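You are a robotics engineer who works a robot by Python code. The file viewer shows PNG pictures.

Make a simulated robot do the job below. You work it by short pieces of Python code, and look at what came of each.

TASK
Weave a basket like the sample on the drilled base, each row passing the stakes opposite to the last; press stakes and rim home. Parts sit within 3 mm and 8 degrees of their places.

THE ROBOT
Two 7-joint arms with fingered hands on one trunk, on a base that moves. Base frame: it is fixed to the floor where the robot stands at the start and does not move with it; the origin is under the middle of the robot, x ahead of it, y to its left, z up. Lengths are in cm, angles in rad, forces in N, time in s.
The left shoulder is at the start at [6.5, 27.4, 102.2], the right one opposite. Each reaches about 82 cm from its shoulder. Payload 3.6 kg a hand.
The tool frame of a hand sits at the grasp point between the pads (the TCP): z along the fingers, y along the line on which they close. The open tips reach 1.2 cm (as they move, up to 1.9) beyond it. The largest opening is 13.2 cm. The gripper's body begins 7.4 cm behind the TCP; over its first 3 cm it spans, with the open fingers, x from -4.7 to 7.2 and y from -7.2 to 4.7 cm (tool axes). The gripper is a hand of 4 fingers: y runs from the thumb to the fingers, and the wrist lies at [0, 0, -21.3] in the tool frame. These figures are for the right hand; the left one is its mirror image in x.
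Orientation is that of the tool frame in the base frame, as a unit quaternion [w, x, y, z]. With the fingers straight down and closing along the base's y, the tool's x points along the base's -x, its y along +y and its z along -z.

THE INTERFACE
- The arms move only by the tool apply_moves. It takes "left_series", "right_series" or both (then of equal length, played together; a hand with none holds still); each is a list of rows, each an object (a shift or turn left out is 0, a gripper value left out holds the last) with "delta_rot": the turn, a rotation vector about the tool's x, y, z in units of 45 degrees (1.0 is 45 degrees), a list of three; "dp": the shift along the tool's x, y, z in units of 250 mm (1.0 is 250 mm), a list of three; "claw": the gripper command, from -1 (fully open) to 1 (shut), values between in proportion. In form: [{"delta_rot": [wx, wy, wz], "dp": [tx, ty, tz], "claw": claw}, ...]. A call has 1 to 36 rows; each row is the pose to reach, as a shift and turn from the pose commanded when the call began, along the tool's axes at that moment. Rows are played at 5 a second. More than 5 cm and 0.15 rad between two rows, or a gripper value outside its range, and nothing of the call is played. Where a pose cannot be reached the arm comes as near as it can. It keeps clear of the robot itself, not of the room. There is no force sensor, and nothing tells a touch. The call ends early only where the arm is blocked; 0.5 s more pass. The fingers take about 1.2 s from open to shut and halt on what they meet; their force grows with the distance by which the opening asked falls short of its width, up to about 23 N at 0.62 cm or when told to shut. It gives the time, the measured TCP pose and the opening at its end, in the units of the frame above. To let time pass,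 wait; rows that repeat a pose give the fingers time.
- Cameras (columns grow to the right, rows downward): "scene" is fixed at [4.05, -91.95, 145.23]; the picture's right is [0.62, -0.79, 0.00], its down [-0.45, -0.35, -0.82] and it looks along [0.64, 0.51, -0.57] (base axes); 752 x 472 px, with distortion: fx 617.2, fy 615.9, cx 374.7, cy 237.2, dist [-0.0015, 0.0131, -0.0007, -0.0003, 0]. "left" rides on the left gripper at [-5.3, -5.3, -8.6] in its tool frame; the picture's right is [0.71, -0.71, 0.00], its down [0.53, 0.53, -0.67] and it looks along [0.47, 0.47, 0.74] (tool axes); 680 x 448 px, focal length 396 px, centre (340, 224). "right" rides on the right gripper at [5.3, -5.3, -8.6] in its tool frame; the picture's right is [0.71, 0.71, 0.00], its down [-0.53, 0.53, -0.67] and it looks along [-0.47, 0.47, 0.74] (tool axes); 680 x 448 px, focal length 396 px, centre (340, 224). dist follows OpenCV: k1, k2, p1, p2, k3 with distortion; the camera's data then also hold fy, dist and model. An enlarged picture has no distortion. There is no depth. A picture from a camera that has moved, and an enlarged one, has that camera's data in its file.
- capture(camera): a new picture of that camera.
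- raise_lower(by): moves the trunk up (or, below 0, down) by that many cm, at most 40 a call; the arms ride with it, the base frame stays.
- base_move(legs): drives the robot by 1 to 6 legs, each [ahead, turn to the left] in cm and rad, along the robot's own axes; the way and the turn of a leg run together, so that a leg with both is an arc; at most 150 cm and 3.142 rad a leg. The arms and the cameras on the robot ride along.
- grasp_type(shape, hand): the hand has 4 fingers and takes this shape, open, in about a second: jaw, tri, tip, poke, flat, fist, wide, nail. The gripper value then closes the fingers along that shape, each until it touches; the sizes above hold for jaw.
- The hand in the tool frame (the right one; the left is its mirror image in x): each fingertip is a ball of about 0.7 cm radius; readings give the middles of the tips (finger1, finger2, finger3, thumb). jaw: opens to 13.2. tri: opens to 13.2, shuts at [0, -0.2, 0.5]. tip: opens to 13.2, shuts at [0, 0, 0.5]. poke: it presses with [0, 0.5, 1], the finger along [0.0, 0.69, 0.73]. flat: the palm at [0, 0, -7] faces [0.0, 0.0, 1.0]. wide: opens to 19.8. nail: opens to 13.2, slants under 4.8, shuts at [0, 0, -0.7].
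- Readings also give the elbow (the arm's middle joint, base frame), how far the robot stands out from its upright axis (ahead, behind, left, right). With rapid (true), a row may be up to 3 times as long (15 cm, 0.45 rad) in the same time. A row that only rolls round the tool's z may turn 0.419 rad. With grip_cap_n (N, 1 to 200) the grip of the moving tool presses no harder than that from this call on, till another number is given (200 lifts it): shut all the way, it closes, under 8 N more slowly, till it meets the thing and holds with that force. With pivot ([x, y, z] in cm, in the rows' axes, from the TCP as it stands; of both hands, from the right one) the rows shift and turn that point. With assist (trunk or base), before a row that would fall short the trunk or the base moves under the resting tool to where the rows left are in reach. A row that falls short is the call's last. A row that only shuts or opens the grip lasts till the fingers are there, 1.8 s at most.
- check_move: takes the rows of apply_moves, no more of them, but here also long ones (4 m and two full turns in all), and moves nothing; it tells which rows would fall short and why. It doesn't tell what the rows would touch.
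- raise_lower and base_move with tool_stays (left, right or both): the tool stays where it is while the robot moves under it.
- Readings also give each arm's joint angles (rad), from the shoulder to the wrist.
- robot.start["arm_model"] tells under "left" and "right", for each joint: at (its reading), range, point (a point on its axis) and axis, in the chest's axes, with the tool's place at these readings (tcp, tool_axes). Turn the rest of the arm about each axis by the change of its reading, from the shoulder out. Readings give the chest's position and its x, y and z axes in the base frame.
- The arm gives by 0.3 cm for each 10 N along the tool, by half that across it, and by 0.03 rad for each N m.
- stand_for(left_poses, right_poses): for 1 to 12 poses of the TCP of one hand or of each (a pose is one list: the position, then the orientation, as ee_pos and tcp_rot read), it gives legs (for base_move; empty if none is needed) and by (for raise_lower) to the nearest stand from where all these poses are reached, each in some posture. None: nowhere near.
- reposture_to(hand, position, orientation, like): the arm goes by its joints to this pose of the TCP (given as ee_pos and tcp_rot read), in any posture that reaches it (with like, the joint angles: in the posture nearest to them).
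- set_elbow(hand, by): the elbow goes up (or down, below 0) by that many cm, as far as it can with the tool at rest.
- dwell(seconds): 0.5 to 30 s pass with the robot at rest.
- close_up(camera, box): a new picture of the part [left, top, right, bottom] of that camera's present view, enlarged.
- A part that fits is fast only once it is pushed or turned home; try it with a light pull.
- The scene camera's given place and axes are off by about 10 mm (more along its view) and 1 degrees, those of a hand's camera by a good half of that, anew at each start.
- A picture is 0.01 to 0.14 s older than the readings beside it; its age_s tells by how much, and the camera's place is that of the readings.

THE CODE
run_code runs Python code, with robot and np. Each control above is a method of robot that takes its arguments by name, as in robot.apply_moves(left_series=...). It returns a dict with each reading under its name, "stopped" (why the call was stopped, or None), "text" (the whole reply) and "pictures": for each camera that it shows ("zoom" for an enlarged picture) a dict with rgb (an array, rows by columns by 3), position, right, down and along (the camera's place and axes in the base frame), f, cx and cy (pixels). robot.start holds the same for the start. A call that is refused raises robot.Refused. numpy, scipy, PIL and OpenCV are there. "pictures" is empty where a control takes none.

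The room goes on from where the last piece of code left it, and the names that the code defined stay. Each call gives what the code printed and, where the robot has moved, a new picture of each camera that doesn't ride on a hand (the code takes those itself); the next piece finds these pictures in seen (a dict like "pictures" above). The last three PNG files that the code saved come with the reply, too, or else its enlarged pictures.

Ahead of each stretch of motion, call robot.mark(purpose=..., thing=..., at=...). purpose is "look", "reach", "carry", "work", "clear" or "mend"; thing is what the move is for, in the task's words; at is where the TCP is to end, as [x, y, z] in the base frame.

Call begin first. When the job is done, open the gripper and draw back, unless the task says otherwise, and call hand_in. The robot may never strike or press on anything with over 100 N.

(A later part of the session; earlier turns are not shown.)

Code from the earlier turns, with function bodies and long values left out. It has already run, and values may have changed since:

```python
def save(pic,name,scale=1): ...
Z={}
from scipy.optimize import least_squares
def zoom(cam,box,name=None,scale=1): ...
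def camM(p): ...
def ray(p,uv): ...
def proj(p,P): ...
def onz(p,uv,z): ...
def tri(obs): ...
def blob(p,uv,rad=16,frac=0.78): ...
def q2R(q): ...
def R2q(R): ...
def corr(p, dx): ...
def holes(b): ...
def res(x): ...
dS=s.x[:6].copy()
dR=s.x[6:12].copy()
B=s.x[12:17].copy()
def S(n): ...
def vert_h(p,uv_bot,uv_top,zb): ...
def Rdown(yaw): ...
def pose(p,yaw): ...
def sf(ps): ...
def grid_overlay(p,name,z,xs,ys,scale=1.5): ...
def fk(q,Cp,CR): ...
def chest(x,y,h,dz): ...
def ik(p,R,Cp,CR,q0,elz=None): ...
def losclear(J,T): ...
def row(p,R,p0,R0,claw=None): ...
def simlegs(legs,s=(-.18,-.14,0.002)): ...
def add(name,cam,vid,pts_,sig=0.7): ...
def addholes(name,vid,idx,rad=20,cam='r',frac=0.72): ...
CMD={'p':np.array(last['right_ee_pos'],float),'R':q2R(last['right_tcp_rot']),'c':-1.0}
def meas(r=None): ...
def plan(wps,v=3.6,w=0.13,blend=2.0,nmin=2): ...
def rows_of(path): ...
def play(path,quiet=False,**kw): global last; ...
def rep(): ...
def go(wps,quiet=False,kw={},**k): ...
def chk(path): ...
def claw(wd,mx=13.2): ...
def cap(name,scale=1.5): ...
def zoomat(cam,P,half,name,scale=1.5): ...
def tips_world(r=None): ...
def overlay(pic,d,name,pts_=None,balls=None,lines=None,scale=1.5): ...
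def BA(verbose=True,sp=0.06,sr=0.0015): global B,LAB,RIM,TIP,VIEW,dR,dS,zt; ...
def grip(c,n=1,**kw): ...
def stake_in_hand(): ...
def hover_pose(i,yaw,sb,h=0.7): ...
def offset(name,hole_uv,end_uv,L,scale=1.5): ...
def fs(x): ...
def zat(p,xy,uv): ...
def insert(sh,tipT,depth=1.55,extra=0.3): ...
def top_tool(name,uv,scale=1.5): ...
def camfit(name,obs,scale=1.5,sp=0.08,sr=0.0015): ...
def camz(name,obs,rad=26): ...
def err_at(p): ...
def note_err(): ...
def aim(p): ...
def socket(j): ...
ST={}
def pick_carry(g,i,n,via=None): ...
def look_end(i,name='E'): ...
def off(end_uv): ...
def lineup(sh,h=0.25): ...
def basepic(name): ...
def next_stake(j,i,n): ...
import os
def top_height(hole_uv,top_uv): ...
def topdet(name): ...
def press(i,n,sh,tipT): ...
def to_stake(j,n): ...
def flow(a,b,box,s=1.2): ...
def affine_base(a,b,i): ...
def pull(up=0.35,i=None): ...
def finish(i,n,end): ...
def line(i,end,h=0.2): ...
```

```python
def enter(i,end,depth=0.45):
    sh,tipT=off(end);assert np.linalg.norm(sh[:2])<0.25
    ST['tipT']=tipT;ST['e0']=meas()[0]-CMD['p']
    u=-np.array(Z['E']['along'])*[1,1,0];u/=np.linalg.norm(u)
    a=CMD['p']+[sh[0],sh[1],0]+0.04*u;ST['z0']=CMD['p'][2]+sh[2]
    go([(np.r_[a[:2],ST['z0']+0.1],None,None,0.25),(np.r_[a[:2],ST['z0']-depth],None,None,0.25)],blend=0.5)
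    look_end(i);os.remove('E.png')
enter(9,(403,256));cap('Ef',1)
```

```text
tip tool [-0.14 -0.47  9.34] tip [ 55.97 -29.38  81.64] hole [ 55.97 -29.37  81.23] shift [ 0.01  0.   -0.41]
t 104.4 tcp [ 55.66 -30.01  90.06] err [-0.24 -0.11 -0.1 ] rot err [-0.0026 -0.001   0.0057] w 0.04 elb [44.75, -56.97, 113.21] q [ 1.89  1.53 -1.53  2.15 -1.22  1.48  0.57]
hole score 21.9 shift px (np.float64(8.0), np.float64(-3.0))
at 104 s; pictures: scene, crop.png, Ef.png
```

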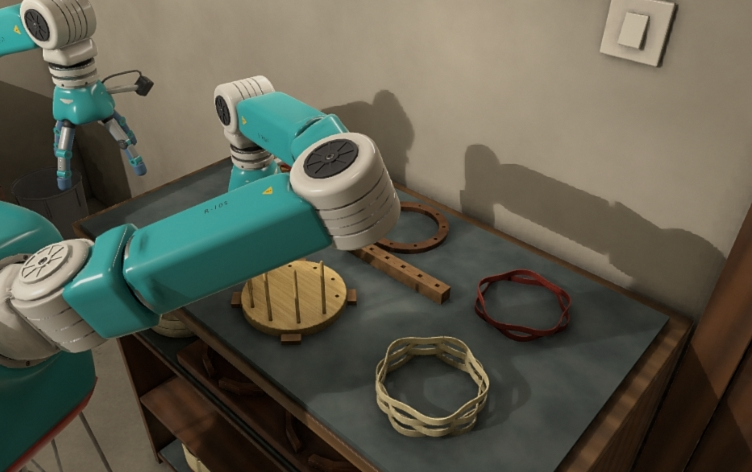

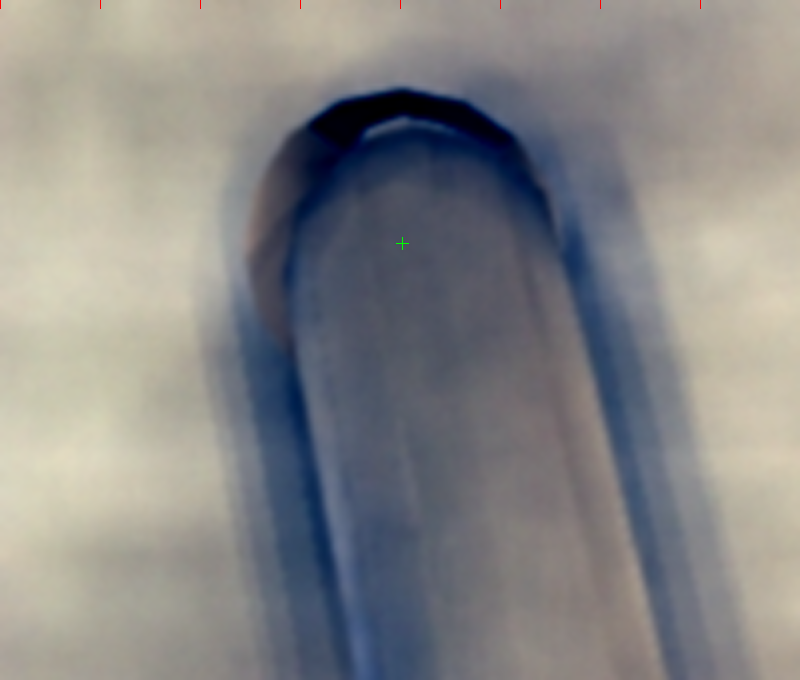

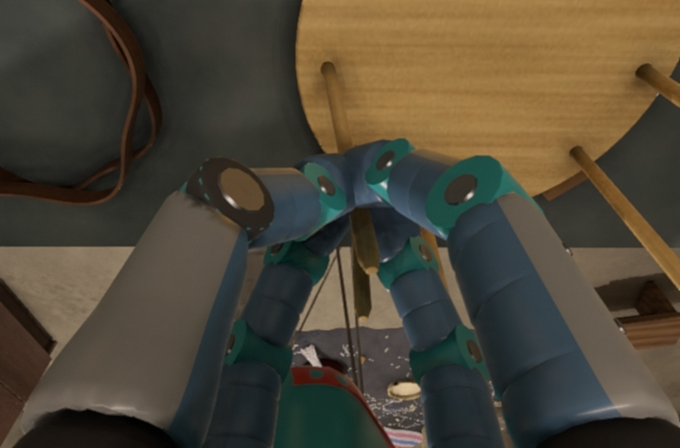

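```python
def home(i,n,side=None,extra=0.7):
    p,R=meas();pH=corr(Z['E'],dR);Hh=onz(pH,ST['hole'],B[2])[0]
    if side is None:
        zoom('right',[300,180,400,260],'T0');side=(topdet('T0')[0]-322)/213*0.7
    d=((Hh-np.array(pH['right'])*side)-p)*[1,1,0];print('righting',d.round(2))
    robot.mark(purpose='work',thing=f'stake {n}',at=list(Hh+[0,0,ST['L']-1.55]))
    b=CMD['p'][:2]+d[:2];z0=ST['z0']
    go([(np.r_[b,z0-0.8],None,None,0.35),(np.r_[b,z0-1.4],None,None,0.4),(np.r_[b-[0.12,0.08],z0-1.55-extra],None,None,0.35)],blend=0.8)
    basepic('B1');ST['zp']=meas()[0][2]
    print('end z',round(ST['zp']-ST['L'],2),'give',(meas()[0]-CMD['p']-ST['e0']).round(2))
home(9,6,side=0.25);cap('Ef',1)
```

```text
righting [ 0.33  0.79 -0.  ]
t 106.5 tcp [ 55.92 -29.18  88.85] err [-0.19  0.01  0.49] rot err [-0.0025 -0.0055  0.0075] w 0.04 elb [45.63, -56.08, 112.7] q [ 1.86  1.5  -1.54  2.15 -1.25  1.46  0.59]
end z 79.51 give [-0.03 -0.12  0.53]
at 106 s; pictures: scene, B1.png, Ef.png
```

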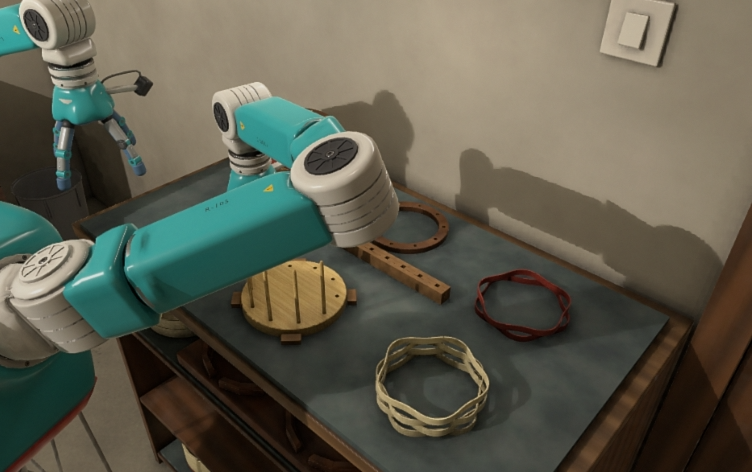

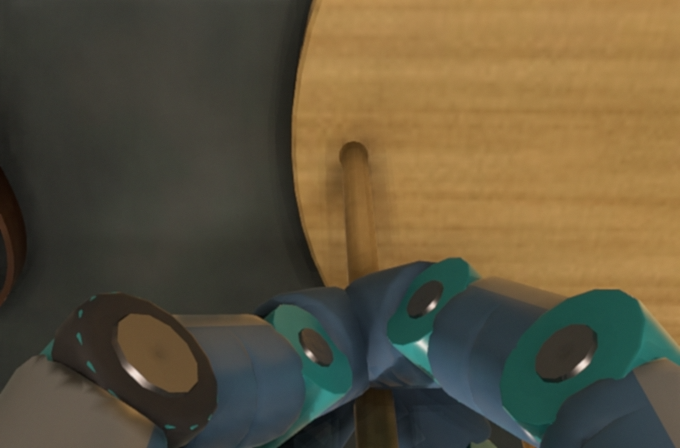

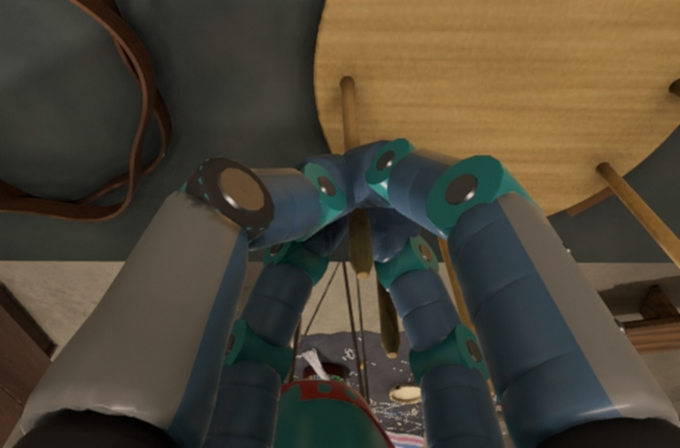

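```python
zoom('right',[320,250,440,370],'Tt',1);pT=corr(Z['Tt'],dR);pF=corr(Z['Ef'],dR)
Hh=onz(pF,(347.5,82),B[2])[0];dv=Hh-holes(B)[9];print(dv)
for i,uv in((9,(362.5,275)),(8,(392,355))):
    s=least_squares(lambda z:proj(pF,holes(B)[i]+dv+[0,0,z[0]])[0]-uv,[10.]);print(i,s.x,s.fun)
pull(0.55);ST['zp']+=0.2
```

```text
[0.15219374 0.03266547 0.        ]
9 [10.72130792] [-7.75131732  0.29068586]
8 [10.22358973] [ 3.32469696 -0.38487594]
t 108.0 tcp [ 56.16 -29.29  89.25] err [-0.03 -0.16 -0.19] rot err [-0.0035 -0.0028  0.0057] w 0.04 elb [45.68, -56.03, 112.85] q [ 1.87  1.5  -1.53  2.14 -1.24  1.47  0.59]
hand rose 0.4 camera rose 0.35
camera moved against the base (array([0.23, 0.  , 0.21]), 20)
at 108 s; pictures: scene, Tt.png, pp.png
```

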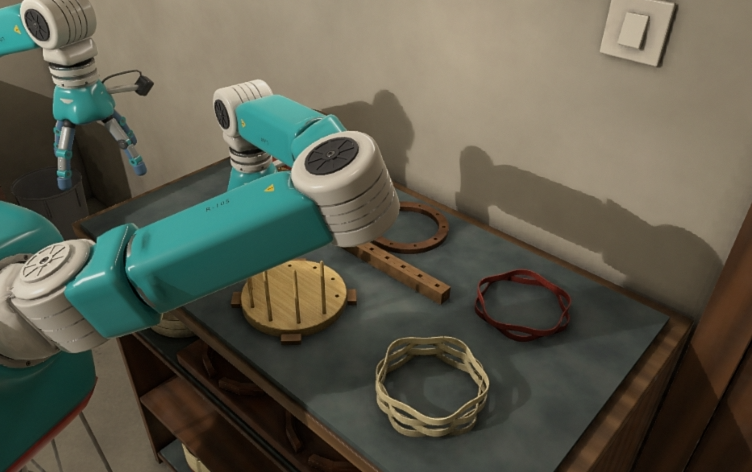

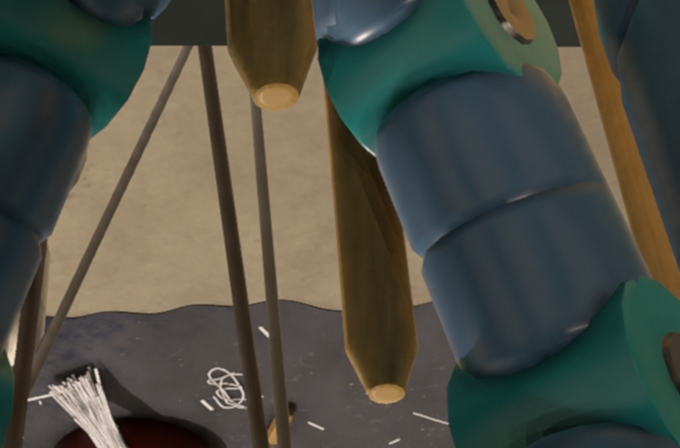

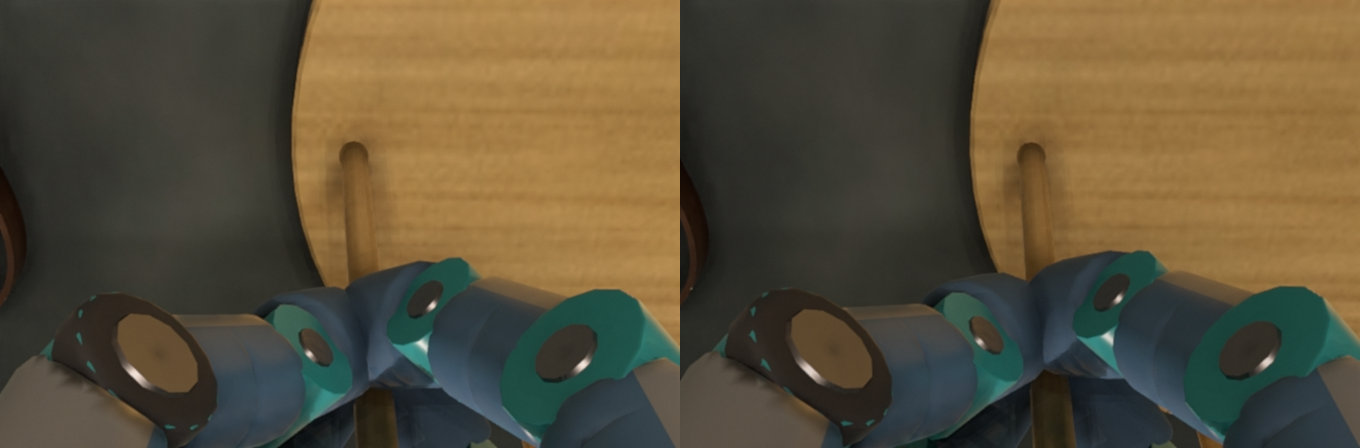

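```python
robot.mark(purpose='clear',thing='stake 6',at=[56.0,-29.3,90.3])
p=CMD['p']
play([(p-[0,0,.2],CMD['R'],1.0),(p-[0,0,.2],CMD['R'],claw(2.2))],quiet=True)
go([(p+[-0.1,-0.05,1.0],None,None,0.6)],blend=0.5,kw=dict(grip_cap_n=12))
cap('Ef',1.5);zoom('right',[300,190,440,350],'Tt',1.5);basepic('B1')
```

```text
t 110.0 tcp [ 55.87 -29.23  90.45] err [-0.22 -0.05  0.01] rot err [-0.0035 -0.0028  0.0057] w 2.19 elb [45.41, -56.24, 112.93] q [ 1.88  1.51 -1.51  2.13 -1.22  1.49  0.58]
at 110 s; pictures: scene, Ef.png, Tt.png, B1.png
```

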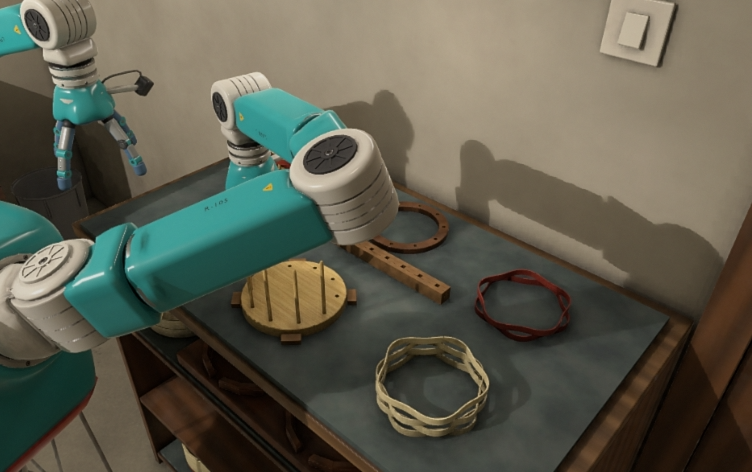

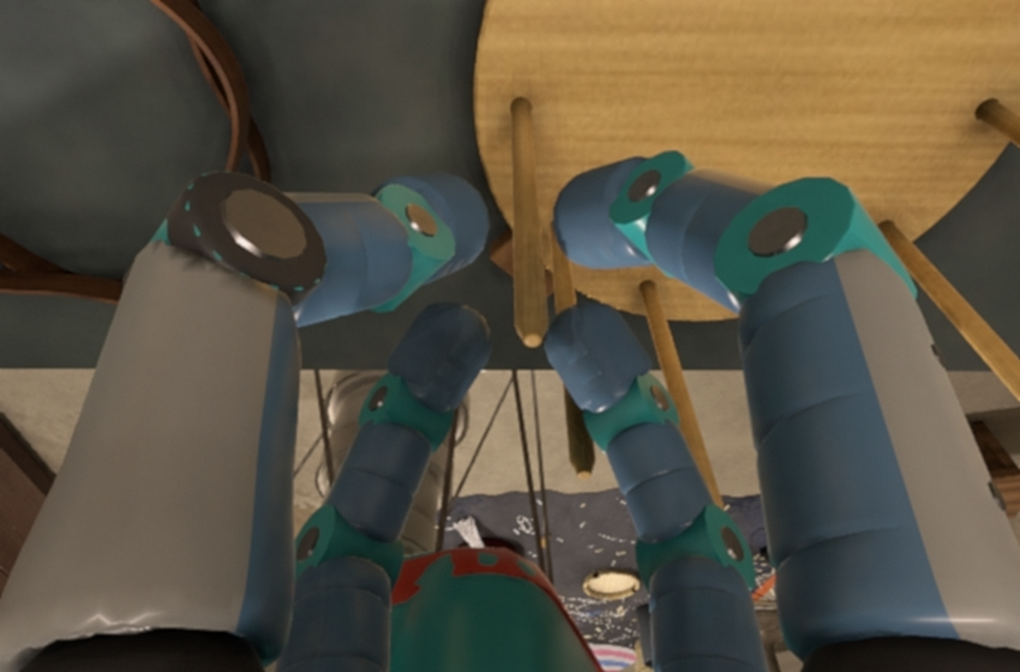

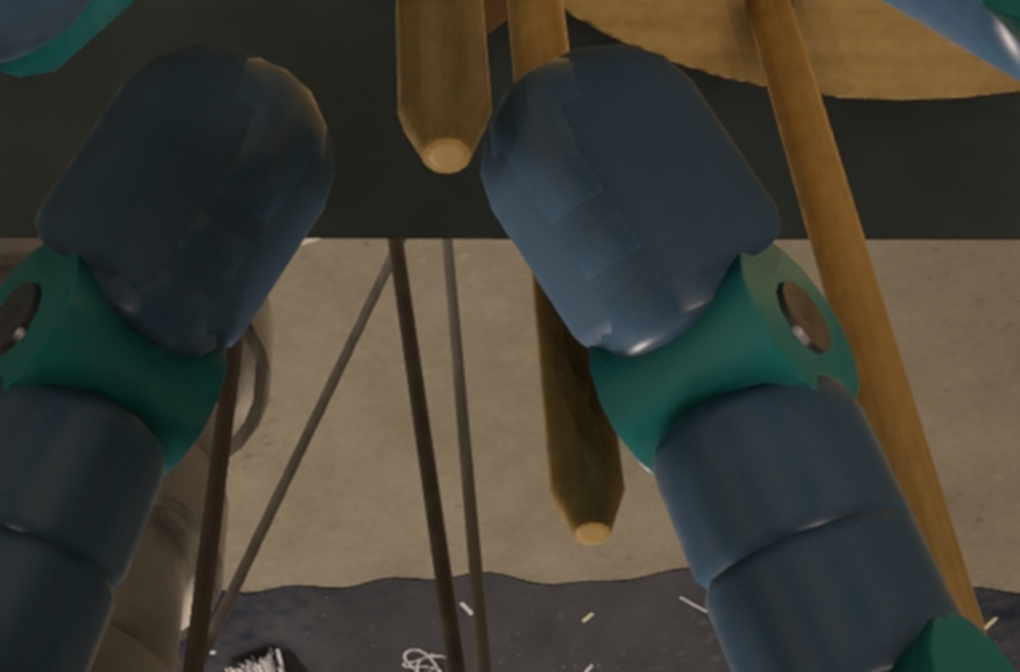

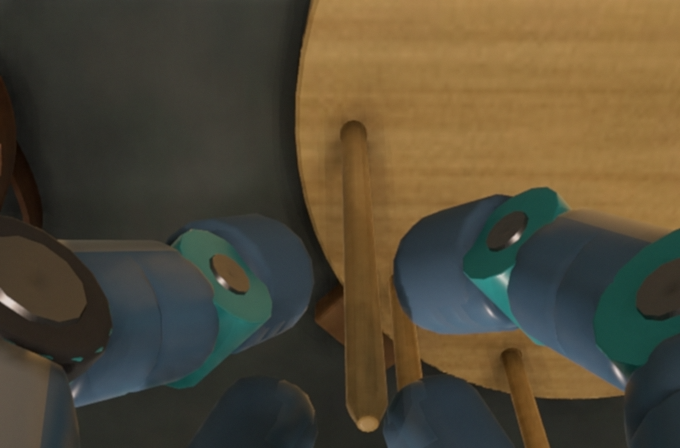

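```python
pT=corr(Z['Tt'],dR);Hh=onz(corr(Z['B1'],dR),(353.5,133.5),B[2])[0];dv=Hh-holes(B)[9];print(dv)
for i,uv in((9,(446,154)),(8,(592,533))):
    s=least_squares(lambda z:proj(pT,holes(B)[i]+dv+[0,0,z[0]])[0]-np.array(uv)/1.5,[10.]);print(i,s.x,s.fun)
zoomat('scene',holes(B)[[4,5,6,7,9]]+[0,0,5],32,'Sx',1.5)
overlay(Z['Sx'],dS,'Sx',pts_=np.r_[holes(B),holes(B)+[0,0,10.05]])
```

```text
[-0.0231047   0.10713942  0.        ]
9 [10.47300388] [-4.46189759  0.17065457]
8 [10.28874282] [ 3.1625202  -0.36336136]
at 110 s; pictures: Sx.png
```

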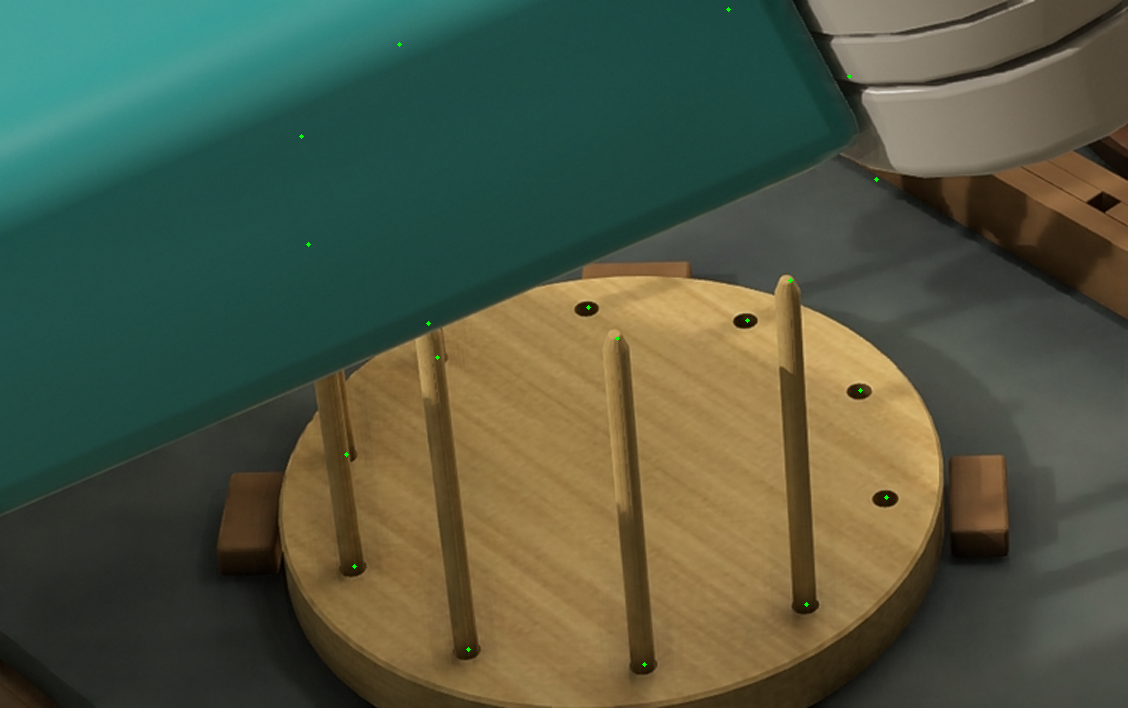

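```python
robot.mark(purpose='mend',thing='stake 6',at=[55.9,-29.4,90.2])
d=np.array([0.05,-0.22,0])
play([(CMD['p']+d,CMD['R'],CMD['c']),(CMD['p']+d,CMD['R'],1.0)],grip_cap_n=16)
zoom('right',[300,180,400,260],'T0');z0=meas()[0][2];t0=topdet('T0')
robot.mark(purpose='work',thing='stake 6',at=[55.9,-29.4,90.2])
go([(CMD['p']+[-0.03,0,-0.5],None,None,0.3),(CMD['p']+[-0.12,-0.03,-1.3],None,None,0.3)],blend=0.6)
zoom('right',[300,180,400,260],'T1');basepic('B1');print(t0,topdet('T1'),'sank',z0-meas()[0][2])
ST['zp']=meas()[0][2];ST['e0']=np.array([0,0,-0.1])
```

```text
t 111.5 tcp [ 55.89 -29.34  90.22] err [-0.25  0.06 -0.22] rot err [-0.0053 -0.002   0.0057] w 0.22 elb [45.31, -56.27, 113.28] q [ 1.91  1.51 -1.55  2.13 -1.21  1.48  0.57]
t 112.8 tcp [ 55.95 -29.55  90.02] err [-0.07 -0.12  0.88] rot err [ 0.004  -0.0106  0.003 ] w 0.28 elb [45.13, -56.38, 113.18] q [ 1.9   1.52 -1.55  2.14 -1.23  1.46  0.57]
[318 268] [299 329] sank 0.20000000000000284
at 113 s; pictures: scene, T0.png, T1.png, B1.png
```

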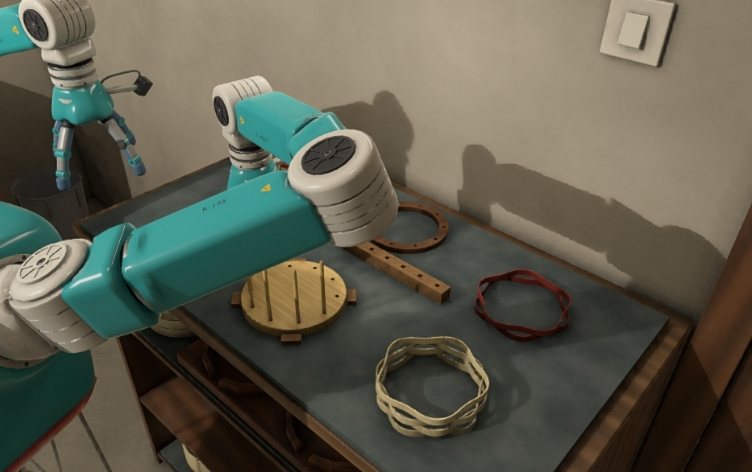

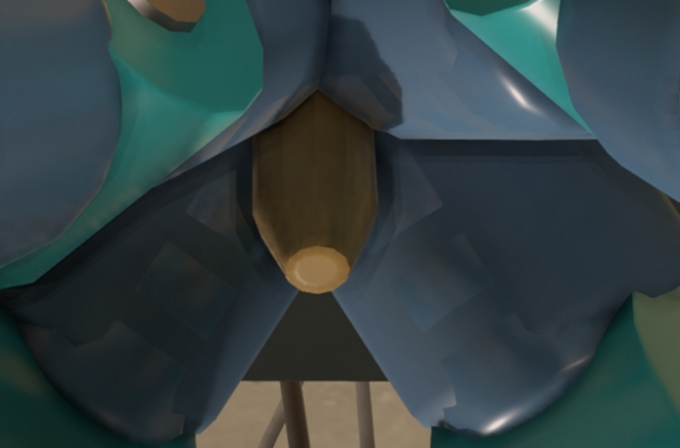

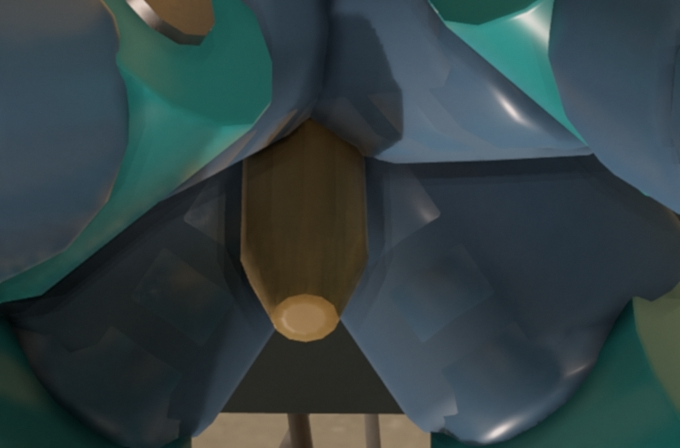

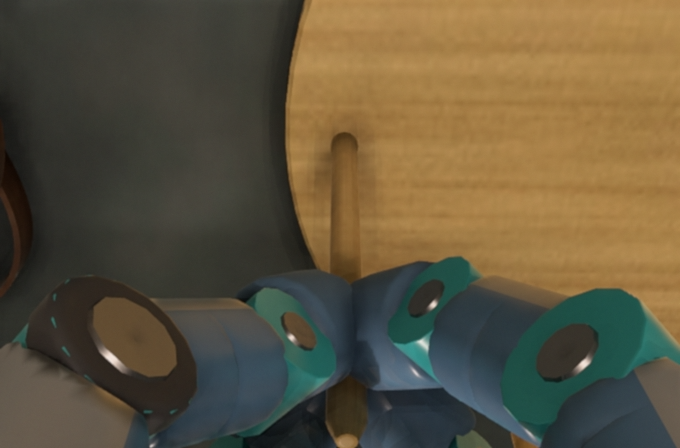

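```python
pull(0.7);ST['zp']+=0.3
```

```text
t 114.4 tcp [ 55.87 -29.52  90.74] err [-0.23 -0.15 -0.08] rot err [-0.0008 -0.0018  0.003 ] w 0.11 elb [44.96, -56.34, 113.48] q [ 1.91  1.52 -1.54  2.14 -1.2   1.49  0.57]
hand rose 0.72 camera rose 0.72
camera moved against the base (array([0.14, 0.5 , 0.16]), 22)
at 114 s; pictures: scene, pp.png
```

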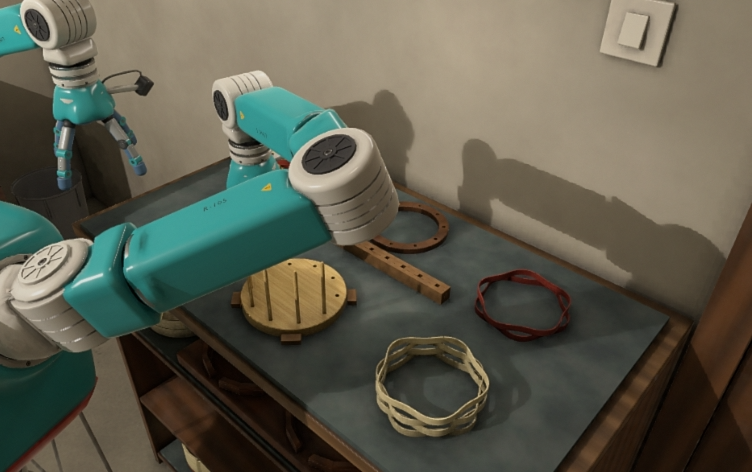

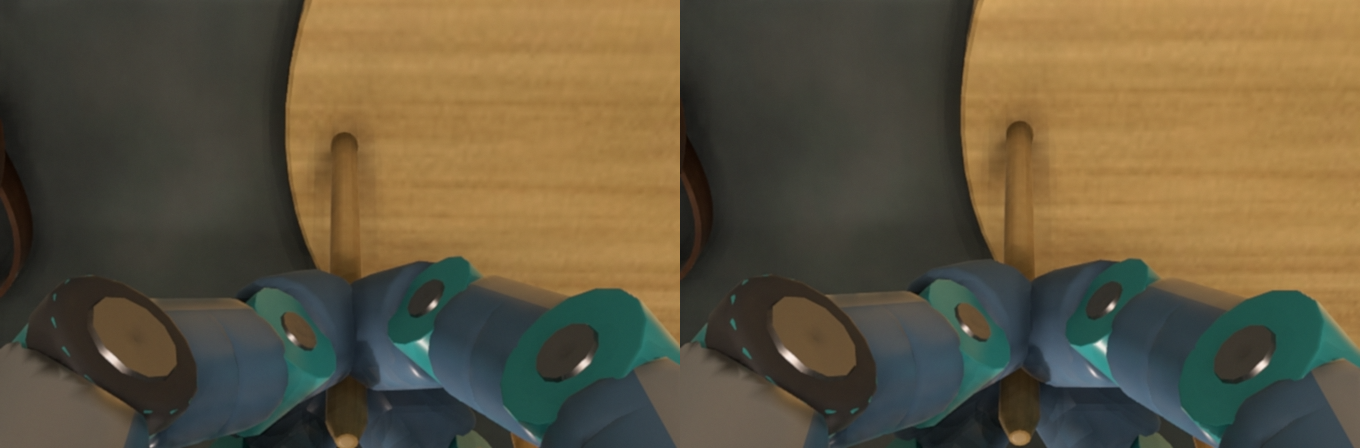

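```python
ST['zp']-=0.15
next_stake(3,3,7)
```

```text
t 118.6 tcp [ 72.   -32.14  90.36] err [-0.36 -0.   -0.06] rot err [-0.0008 -0.0018  0.0013] w 2.06 elb [50.22, -51.11, 111.42] q [ 1.79  1.28 -1.54  1.42 -1.26  1.56  0.09]
target [ 72.3  -32.2   90.25]
gripped at [ 72.5  -32.17  90.61] w 0.06 L 11.03
t 123.0 tcp [ 58.94 -42.18  93.28] err [-0.27  0.06  0.01] rot err [-0.006   0.0007  0.0042] w 0.0 elb [38.22, -62.37, 111.98] q [ 1.8   1.81 -1.46  1.99 -1.22  1.63 -0.48]
hole score 30.0 shift px (np.float64(-10.0), np.float64(3.5))
at 123 s; pictures: scene, E.png, crop.png
```

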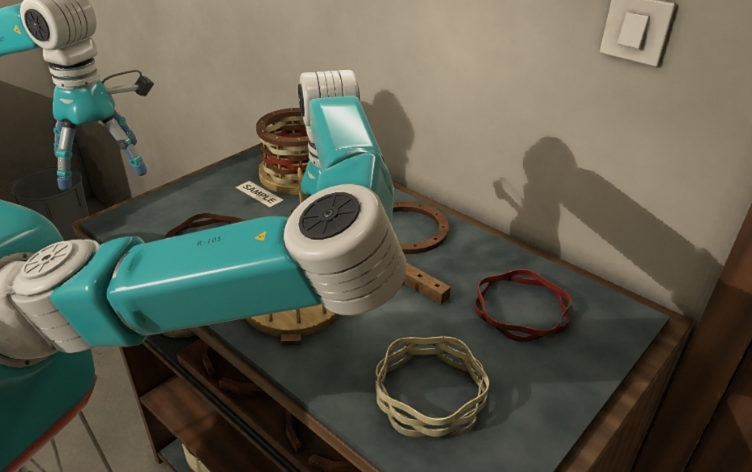

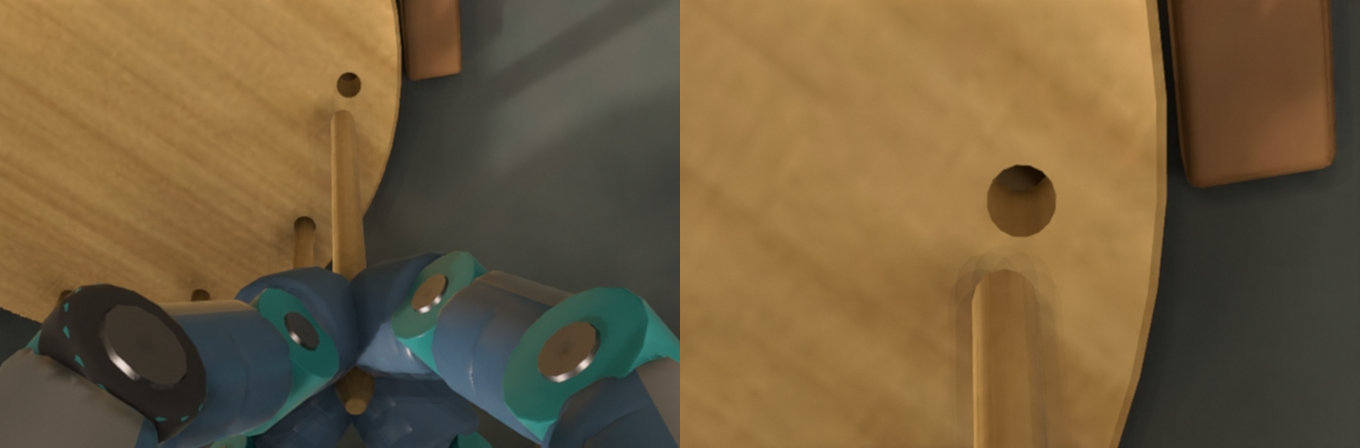

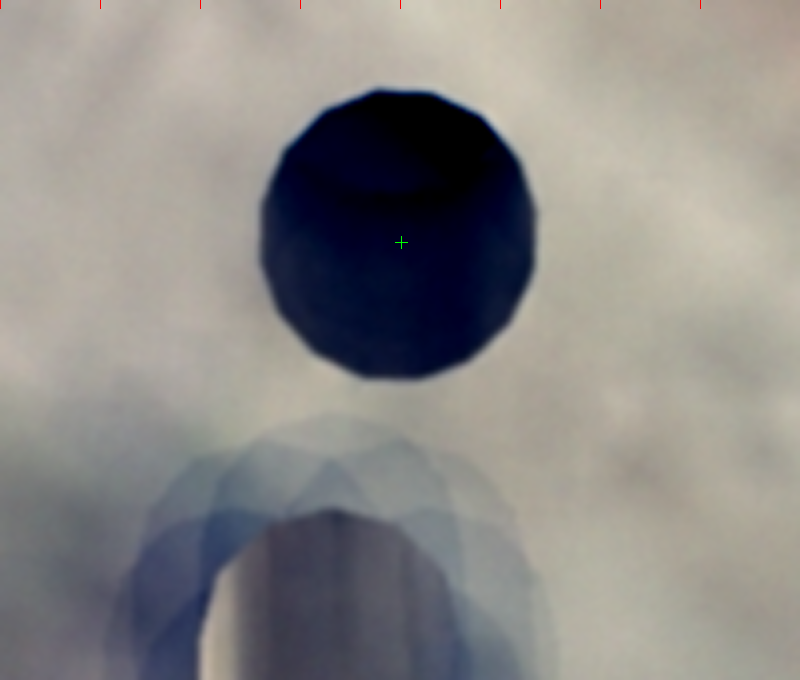

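```python
ST['L']=10.93;line(3,(335,512))
```

```text
tip tool [-0.25  0.14 10.93] tip [ 58.65 -42.32  82.35] hole [ 59.06 -42.26  81.23] shift [ 0.41  0.06 -1.12]
t 124.1 tcp [ 59.49 -42.17  92.29] err [-0.13  0.   -0.06] rot err [-0.006   0.0007  0.0042] w 0.0 elb [38.83, -62.33, 112.01] q [ 1.78  1.8  -1.47  1.98 -1.23  1.6  -0.48]
hole score 21.2 shift px (np.float64(-17.0), np.float64(-1.5))
at 124 s; pictures: scene, crop.png
```

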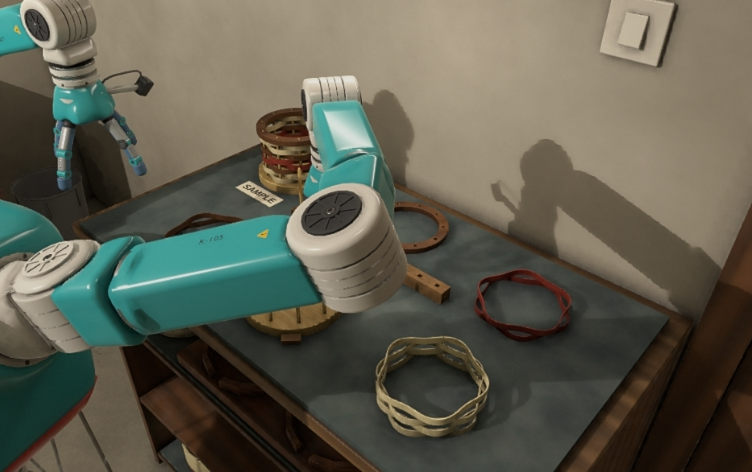

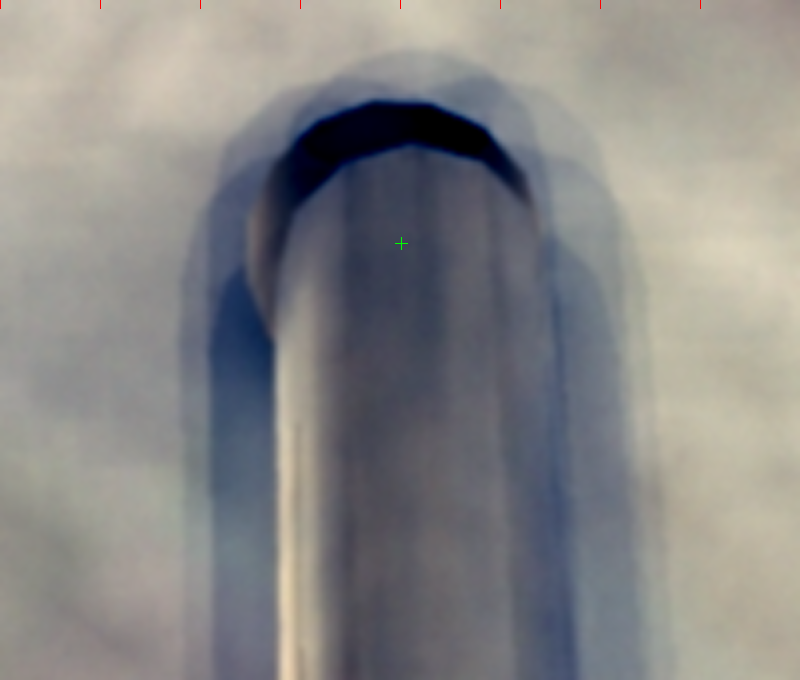

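```python
enter(3,(412,143))
```

```text
tip tool [-0.3  -0.03 10.93] tip [ 59.2  -42.14  81.36] hole [ 59.07 -42.19  81.23] shift [-0.12 -0.05 -0.13]
t 125.4 tcp [ 59.38 -42.26  91.81] err [-0.15 -0.06  0.04] rot err [-0.006   0.0007  0.0042] w 0.0 elb [38.38, -62.36, 112.01] q [ 1.76  1.8  -1.47  1.99 -1.24  1.59 -0.48]
hole score 21.4 shift px (np.float64(-10.5), np.float64(4.0))
at 125 s; pictures: scene, crop.png
```

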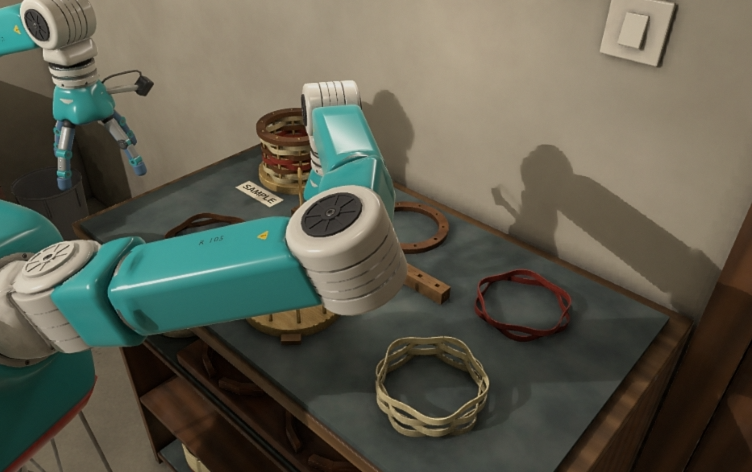

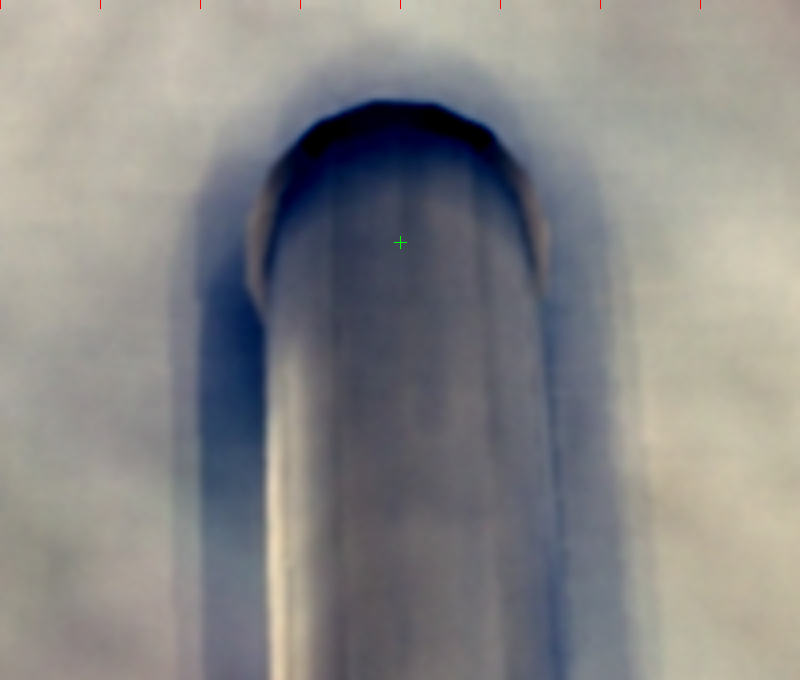

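```python
def done(i,n):
    home(i,n,extra=0.85);assert ST['zp']-ST['L']<79.95
    pull(0.55);ST['zp']+=0.15
done(3,7)
```

```text
righting [-0.33  0.02 -0.  ]
t 127.3 tcp [ 58.94 -42.22  90.48] err [-0.13  0.04  0.66] rot err [-0.0029 -0.0077  0.0042] w 0.07 elb [38.33, -62.74, 111.59] q [ 1.73  1.82 -1.48  2.03 -1.26  1.54 -0.47]
end z 79.55 give [-0.01  0.04  0.72]
t 128.8 tcp [ 59.04 -42.16  90.91] err [-0.11  0.04 -0.18] rot err [-0.0042 -0.0015  0.0062] w 0.0 elb [38.16, -62.67, 111.79] q [ 1.74  1.81 -1.47  2.02 -1.24  1.57 -0.47]
hand rose 0.43 camera rose 0.46
camera moved against the base (array([ 0.32, -0.1 ,  0.24]), 24)
at 129 s; pictures: scene, pp.png
```

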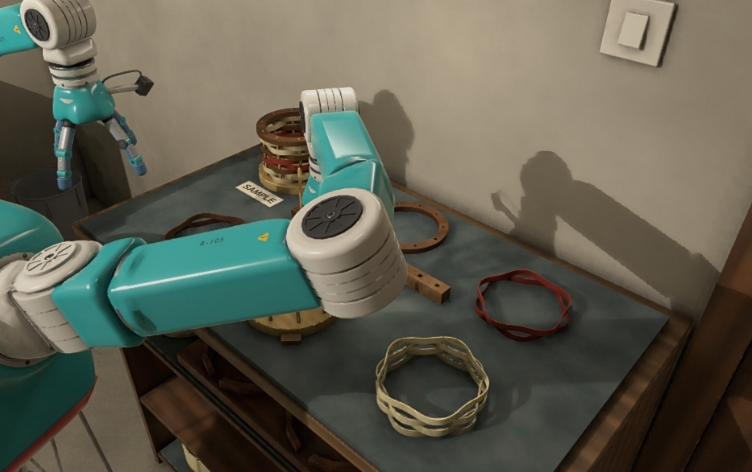

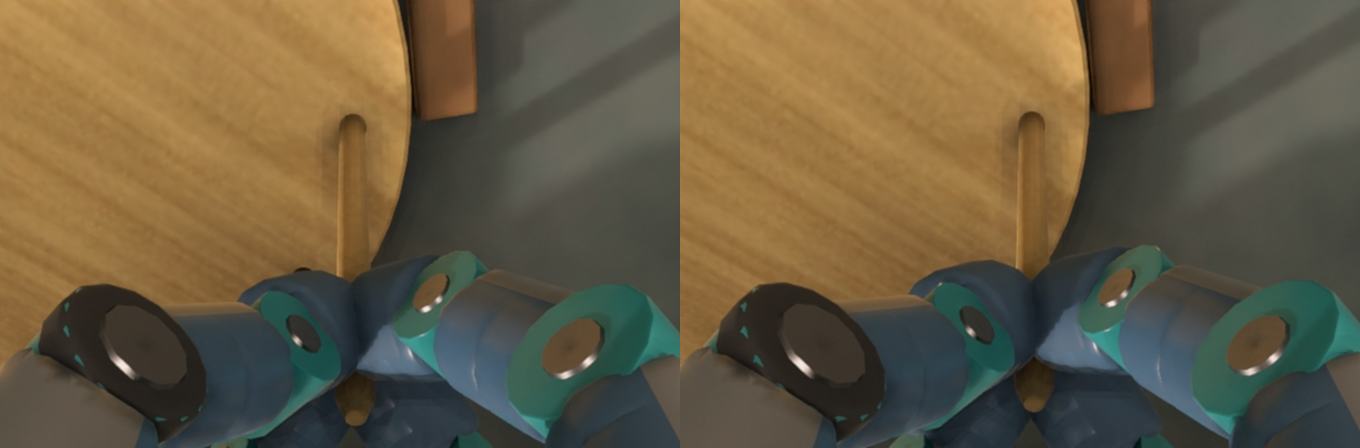

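```python
next_stake(2,0,8)
```

```text
t 133.2 tcp [ 72.44 -28.69  90.38] err [-0.37 -0.13  0.03] rot err [-0.001   0.0026  0.0058] w 2.25 elb [51.14, -48.4, 111.49] q [ 1.82  1.19 -1.57  1.37 -1.24  1.55  0.12]
target [ 72.56 -28.62  90.25]
gripped at [ 72.84 -28.49  90.26] w 0.0 L 10.68
t 137.6 tcp [ 59.95 -31.09  92.92] err [-0.18 -0.18  0.04] rot err [-0.0041 -0.0044  0.0064] w 0.0 elb [45.06, -56.04, 113.83] q [ 1.96  1.51 -1.59  1.96 -1.18  1.54  1.04]
hole score 29.6 shift px (np.float64(6.0), np.float64(-3.0))
at 138 s; pictures: scene, E.png, crop.png
```

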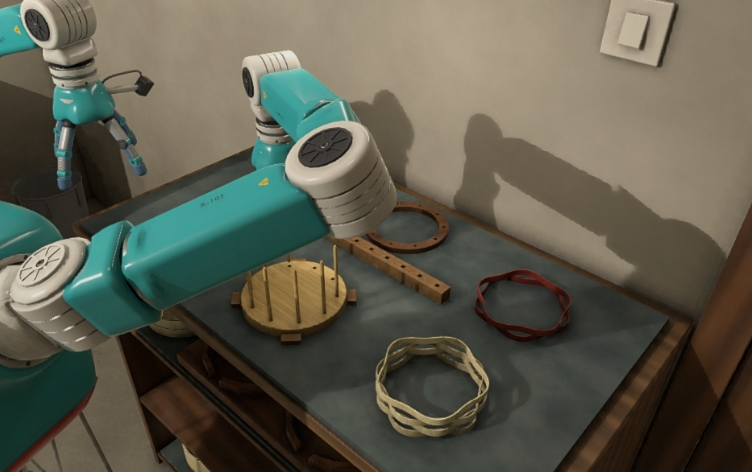

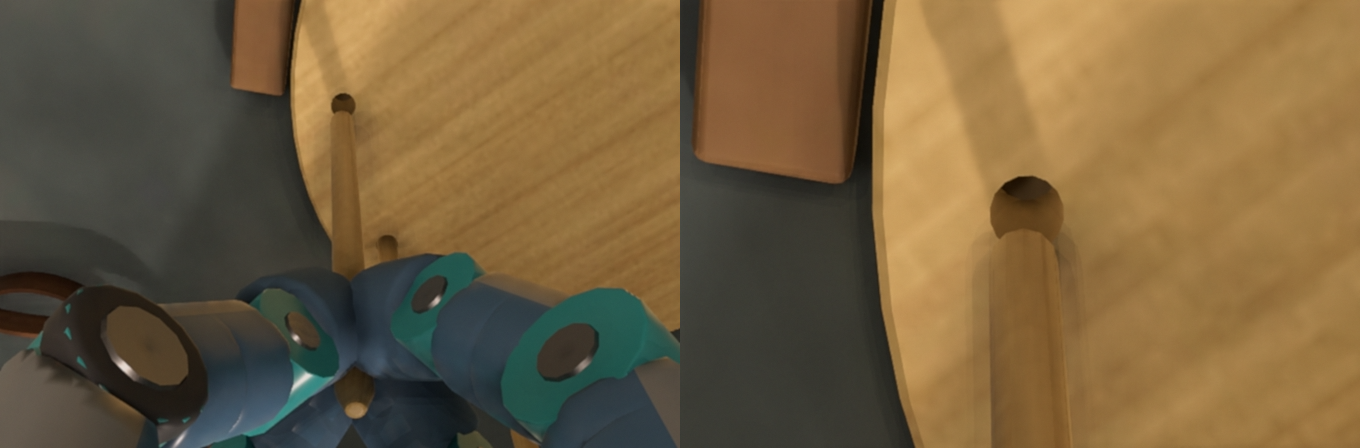

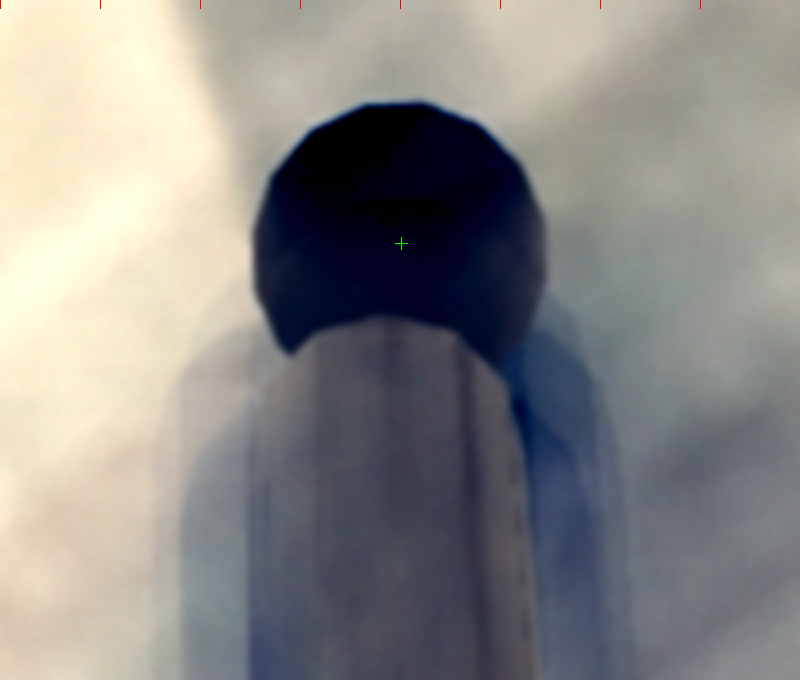

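```python
line(0,(386,312))
```

```text
tip tool [-0.03 -0.02 10.68] tip [ 60.02 -31.1   82.24] hole [ 59.95 -31.09  81.23] shift [-0.07  0.01 -1.01]
t 138.8 tcp [ 59.88 -30.91  92.1 ] err [-0.18 -0.01  0.03] rot err [-0.0041 -0.0044  0.0092] w 0.0 elb [45.26, -56.0, 114.12] q [ 1.94  1.5  -1.59  1.97 -1.2   1.52  1.05]
hole score 26.3 shift px (np.float64(0.5), np.float64(16.0))
at 139 s; pictures: scene, crop.png
```

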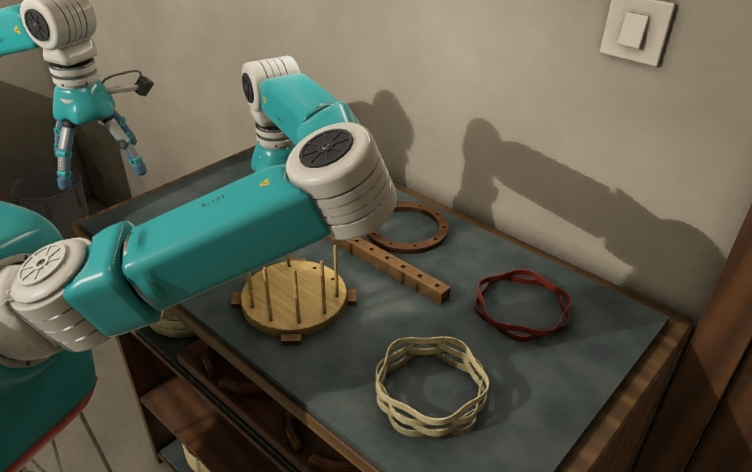

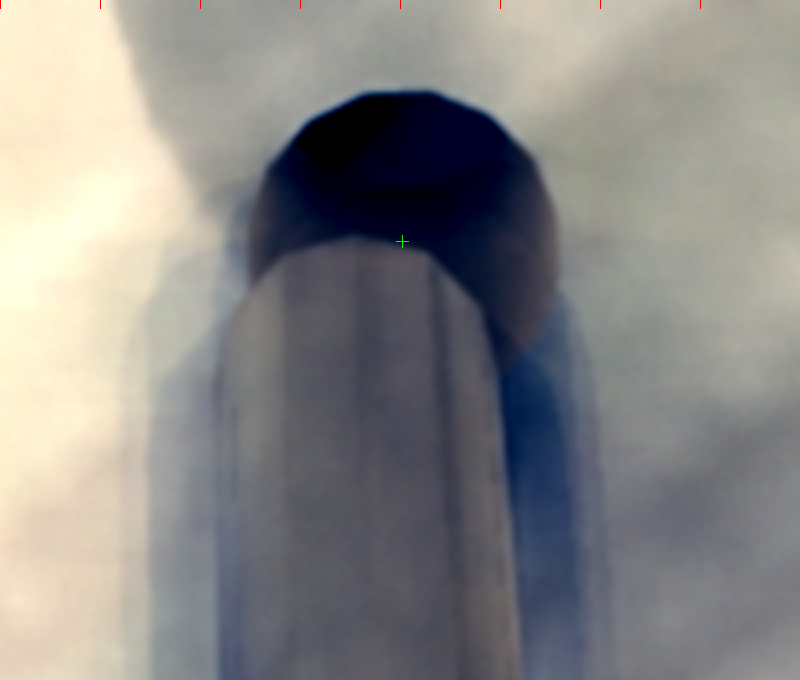

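```python
enter(0,(357,235))
```

```text
tip tool [-0.12  0.04 10.68] tip [ 59.88 -30.84  81.42] hole [ 59.86 -30.95  81.23] shift [-0.02 -0.11 -0.19]
t 140.1 tcp [ 59.94 -31.03  91.48] err [-0.13  0.    0.04] rot err [-0.0041 -0.0044  0.0092] w 0.0 elb [45.41, -55.69, 113.66] q [ 1.93  1.51 -1.59  1.98 -1.21  1.51  1.05]
hole score 24.9 shift px (np.float64(-9.5), np.float64(4.5))
at 140 s; pictures: scene, crop.png
```

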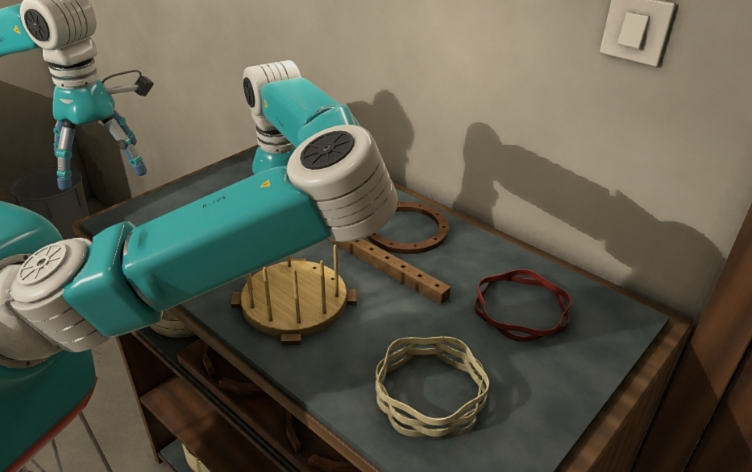

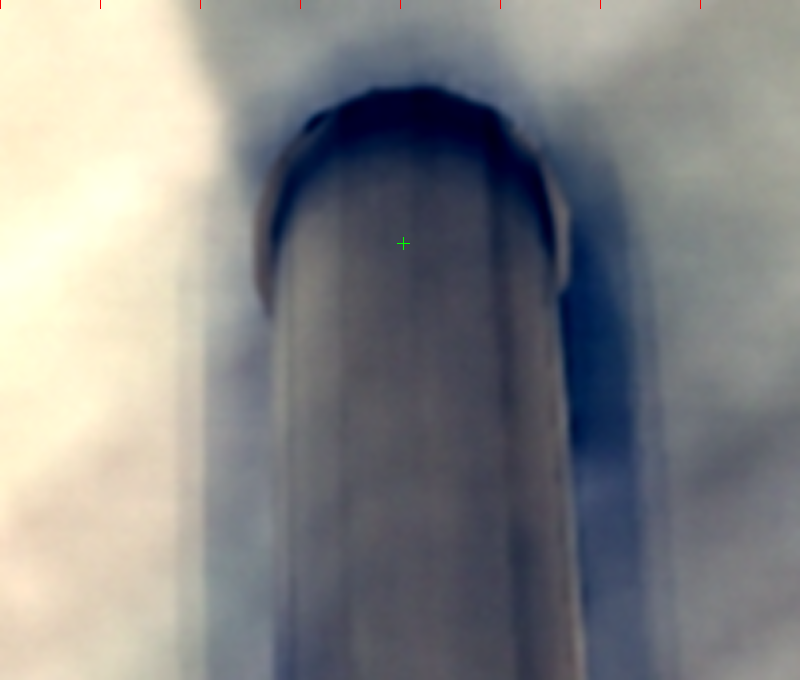

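```python
done(0,8)
```

```text
righting [ 0.06  0.11 -0.  ]
t 141.8 tcp [ 59.77 -30.81  90.33] err [-0.25  0.2   0.84] rot err [ 0.002  -0.0127  0.0079] w 0.08 elb [45.53, -56.04, 113.25] q [ 1.9   1.5  -1.6   2.   -1.23  1.48  1.06]
end z 79.65 give [-0.06  0.21  0.82]
t 143.4 tcp [ 60.02 -31.08  90.82] err [-0.08 -0.13 -0.03] rot err [-0.0027 -0.0029  0.0064] w 0.18 elb [45.61, -55.78, 113.25] q [ 1.91  1.5  -1.59  1.98 -1.22  1.5   1.06]
hand rose 0.49 camera rose 0.58
camera moved against the base (array([ 0.41, -0.03,  0.27]), 21)
at 143 s; pictures: scene, pp.png
```

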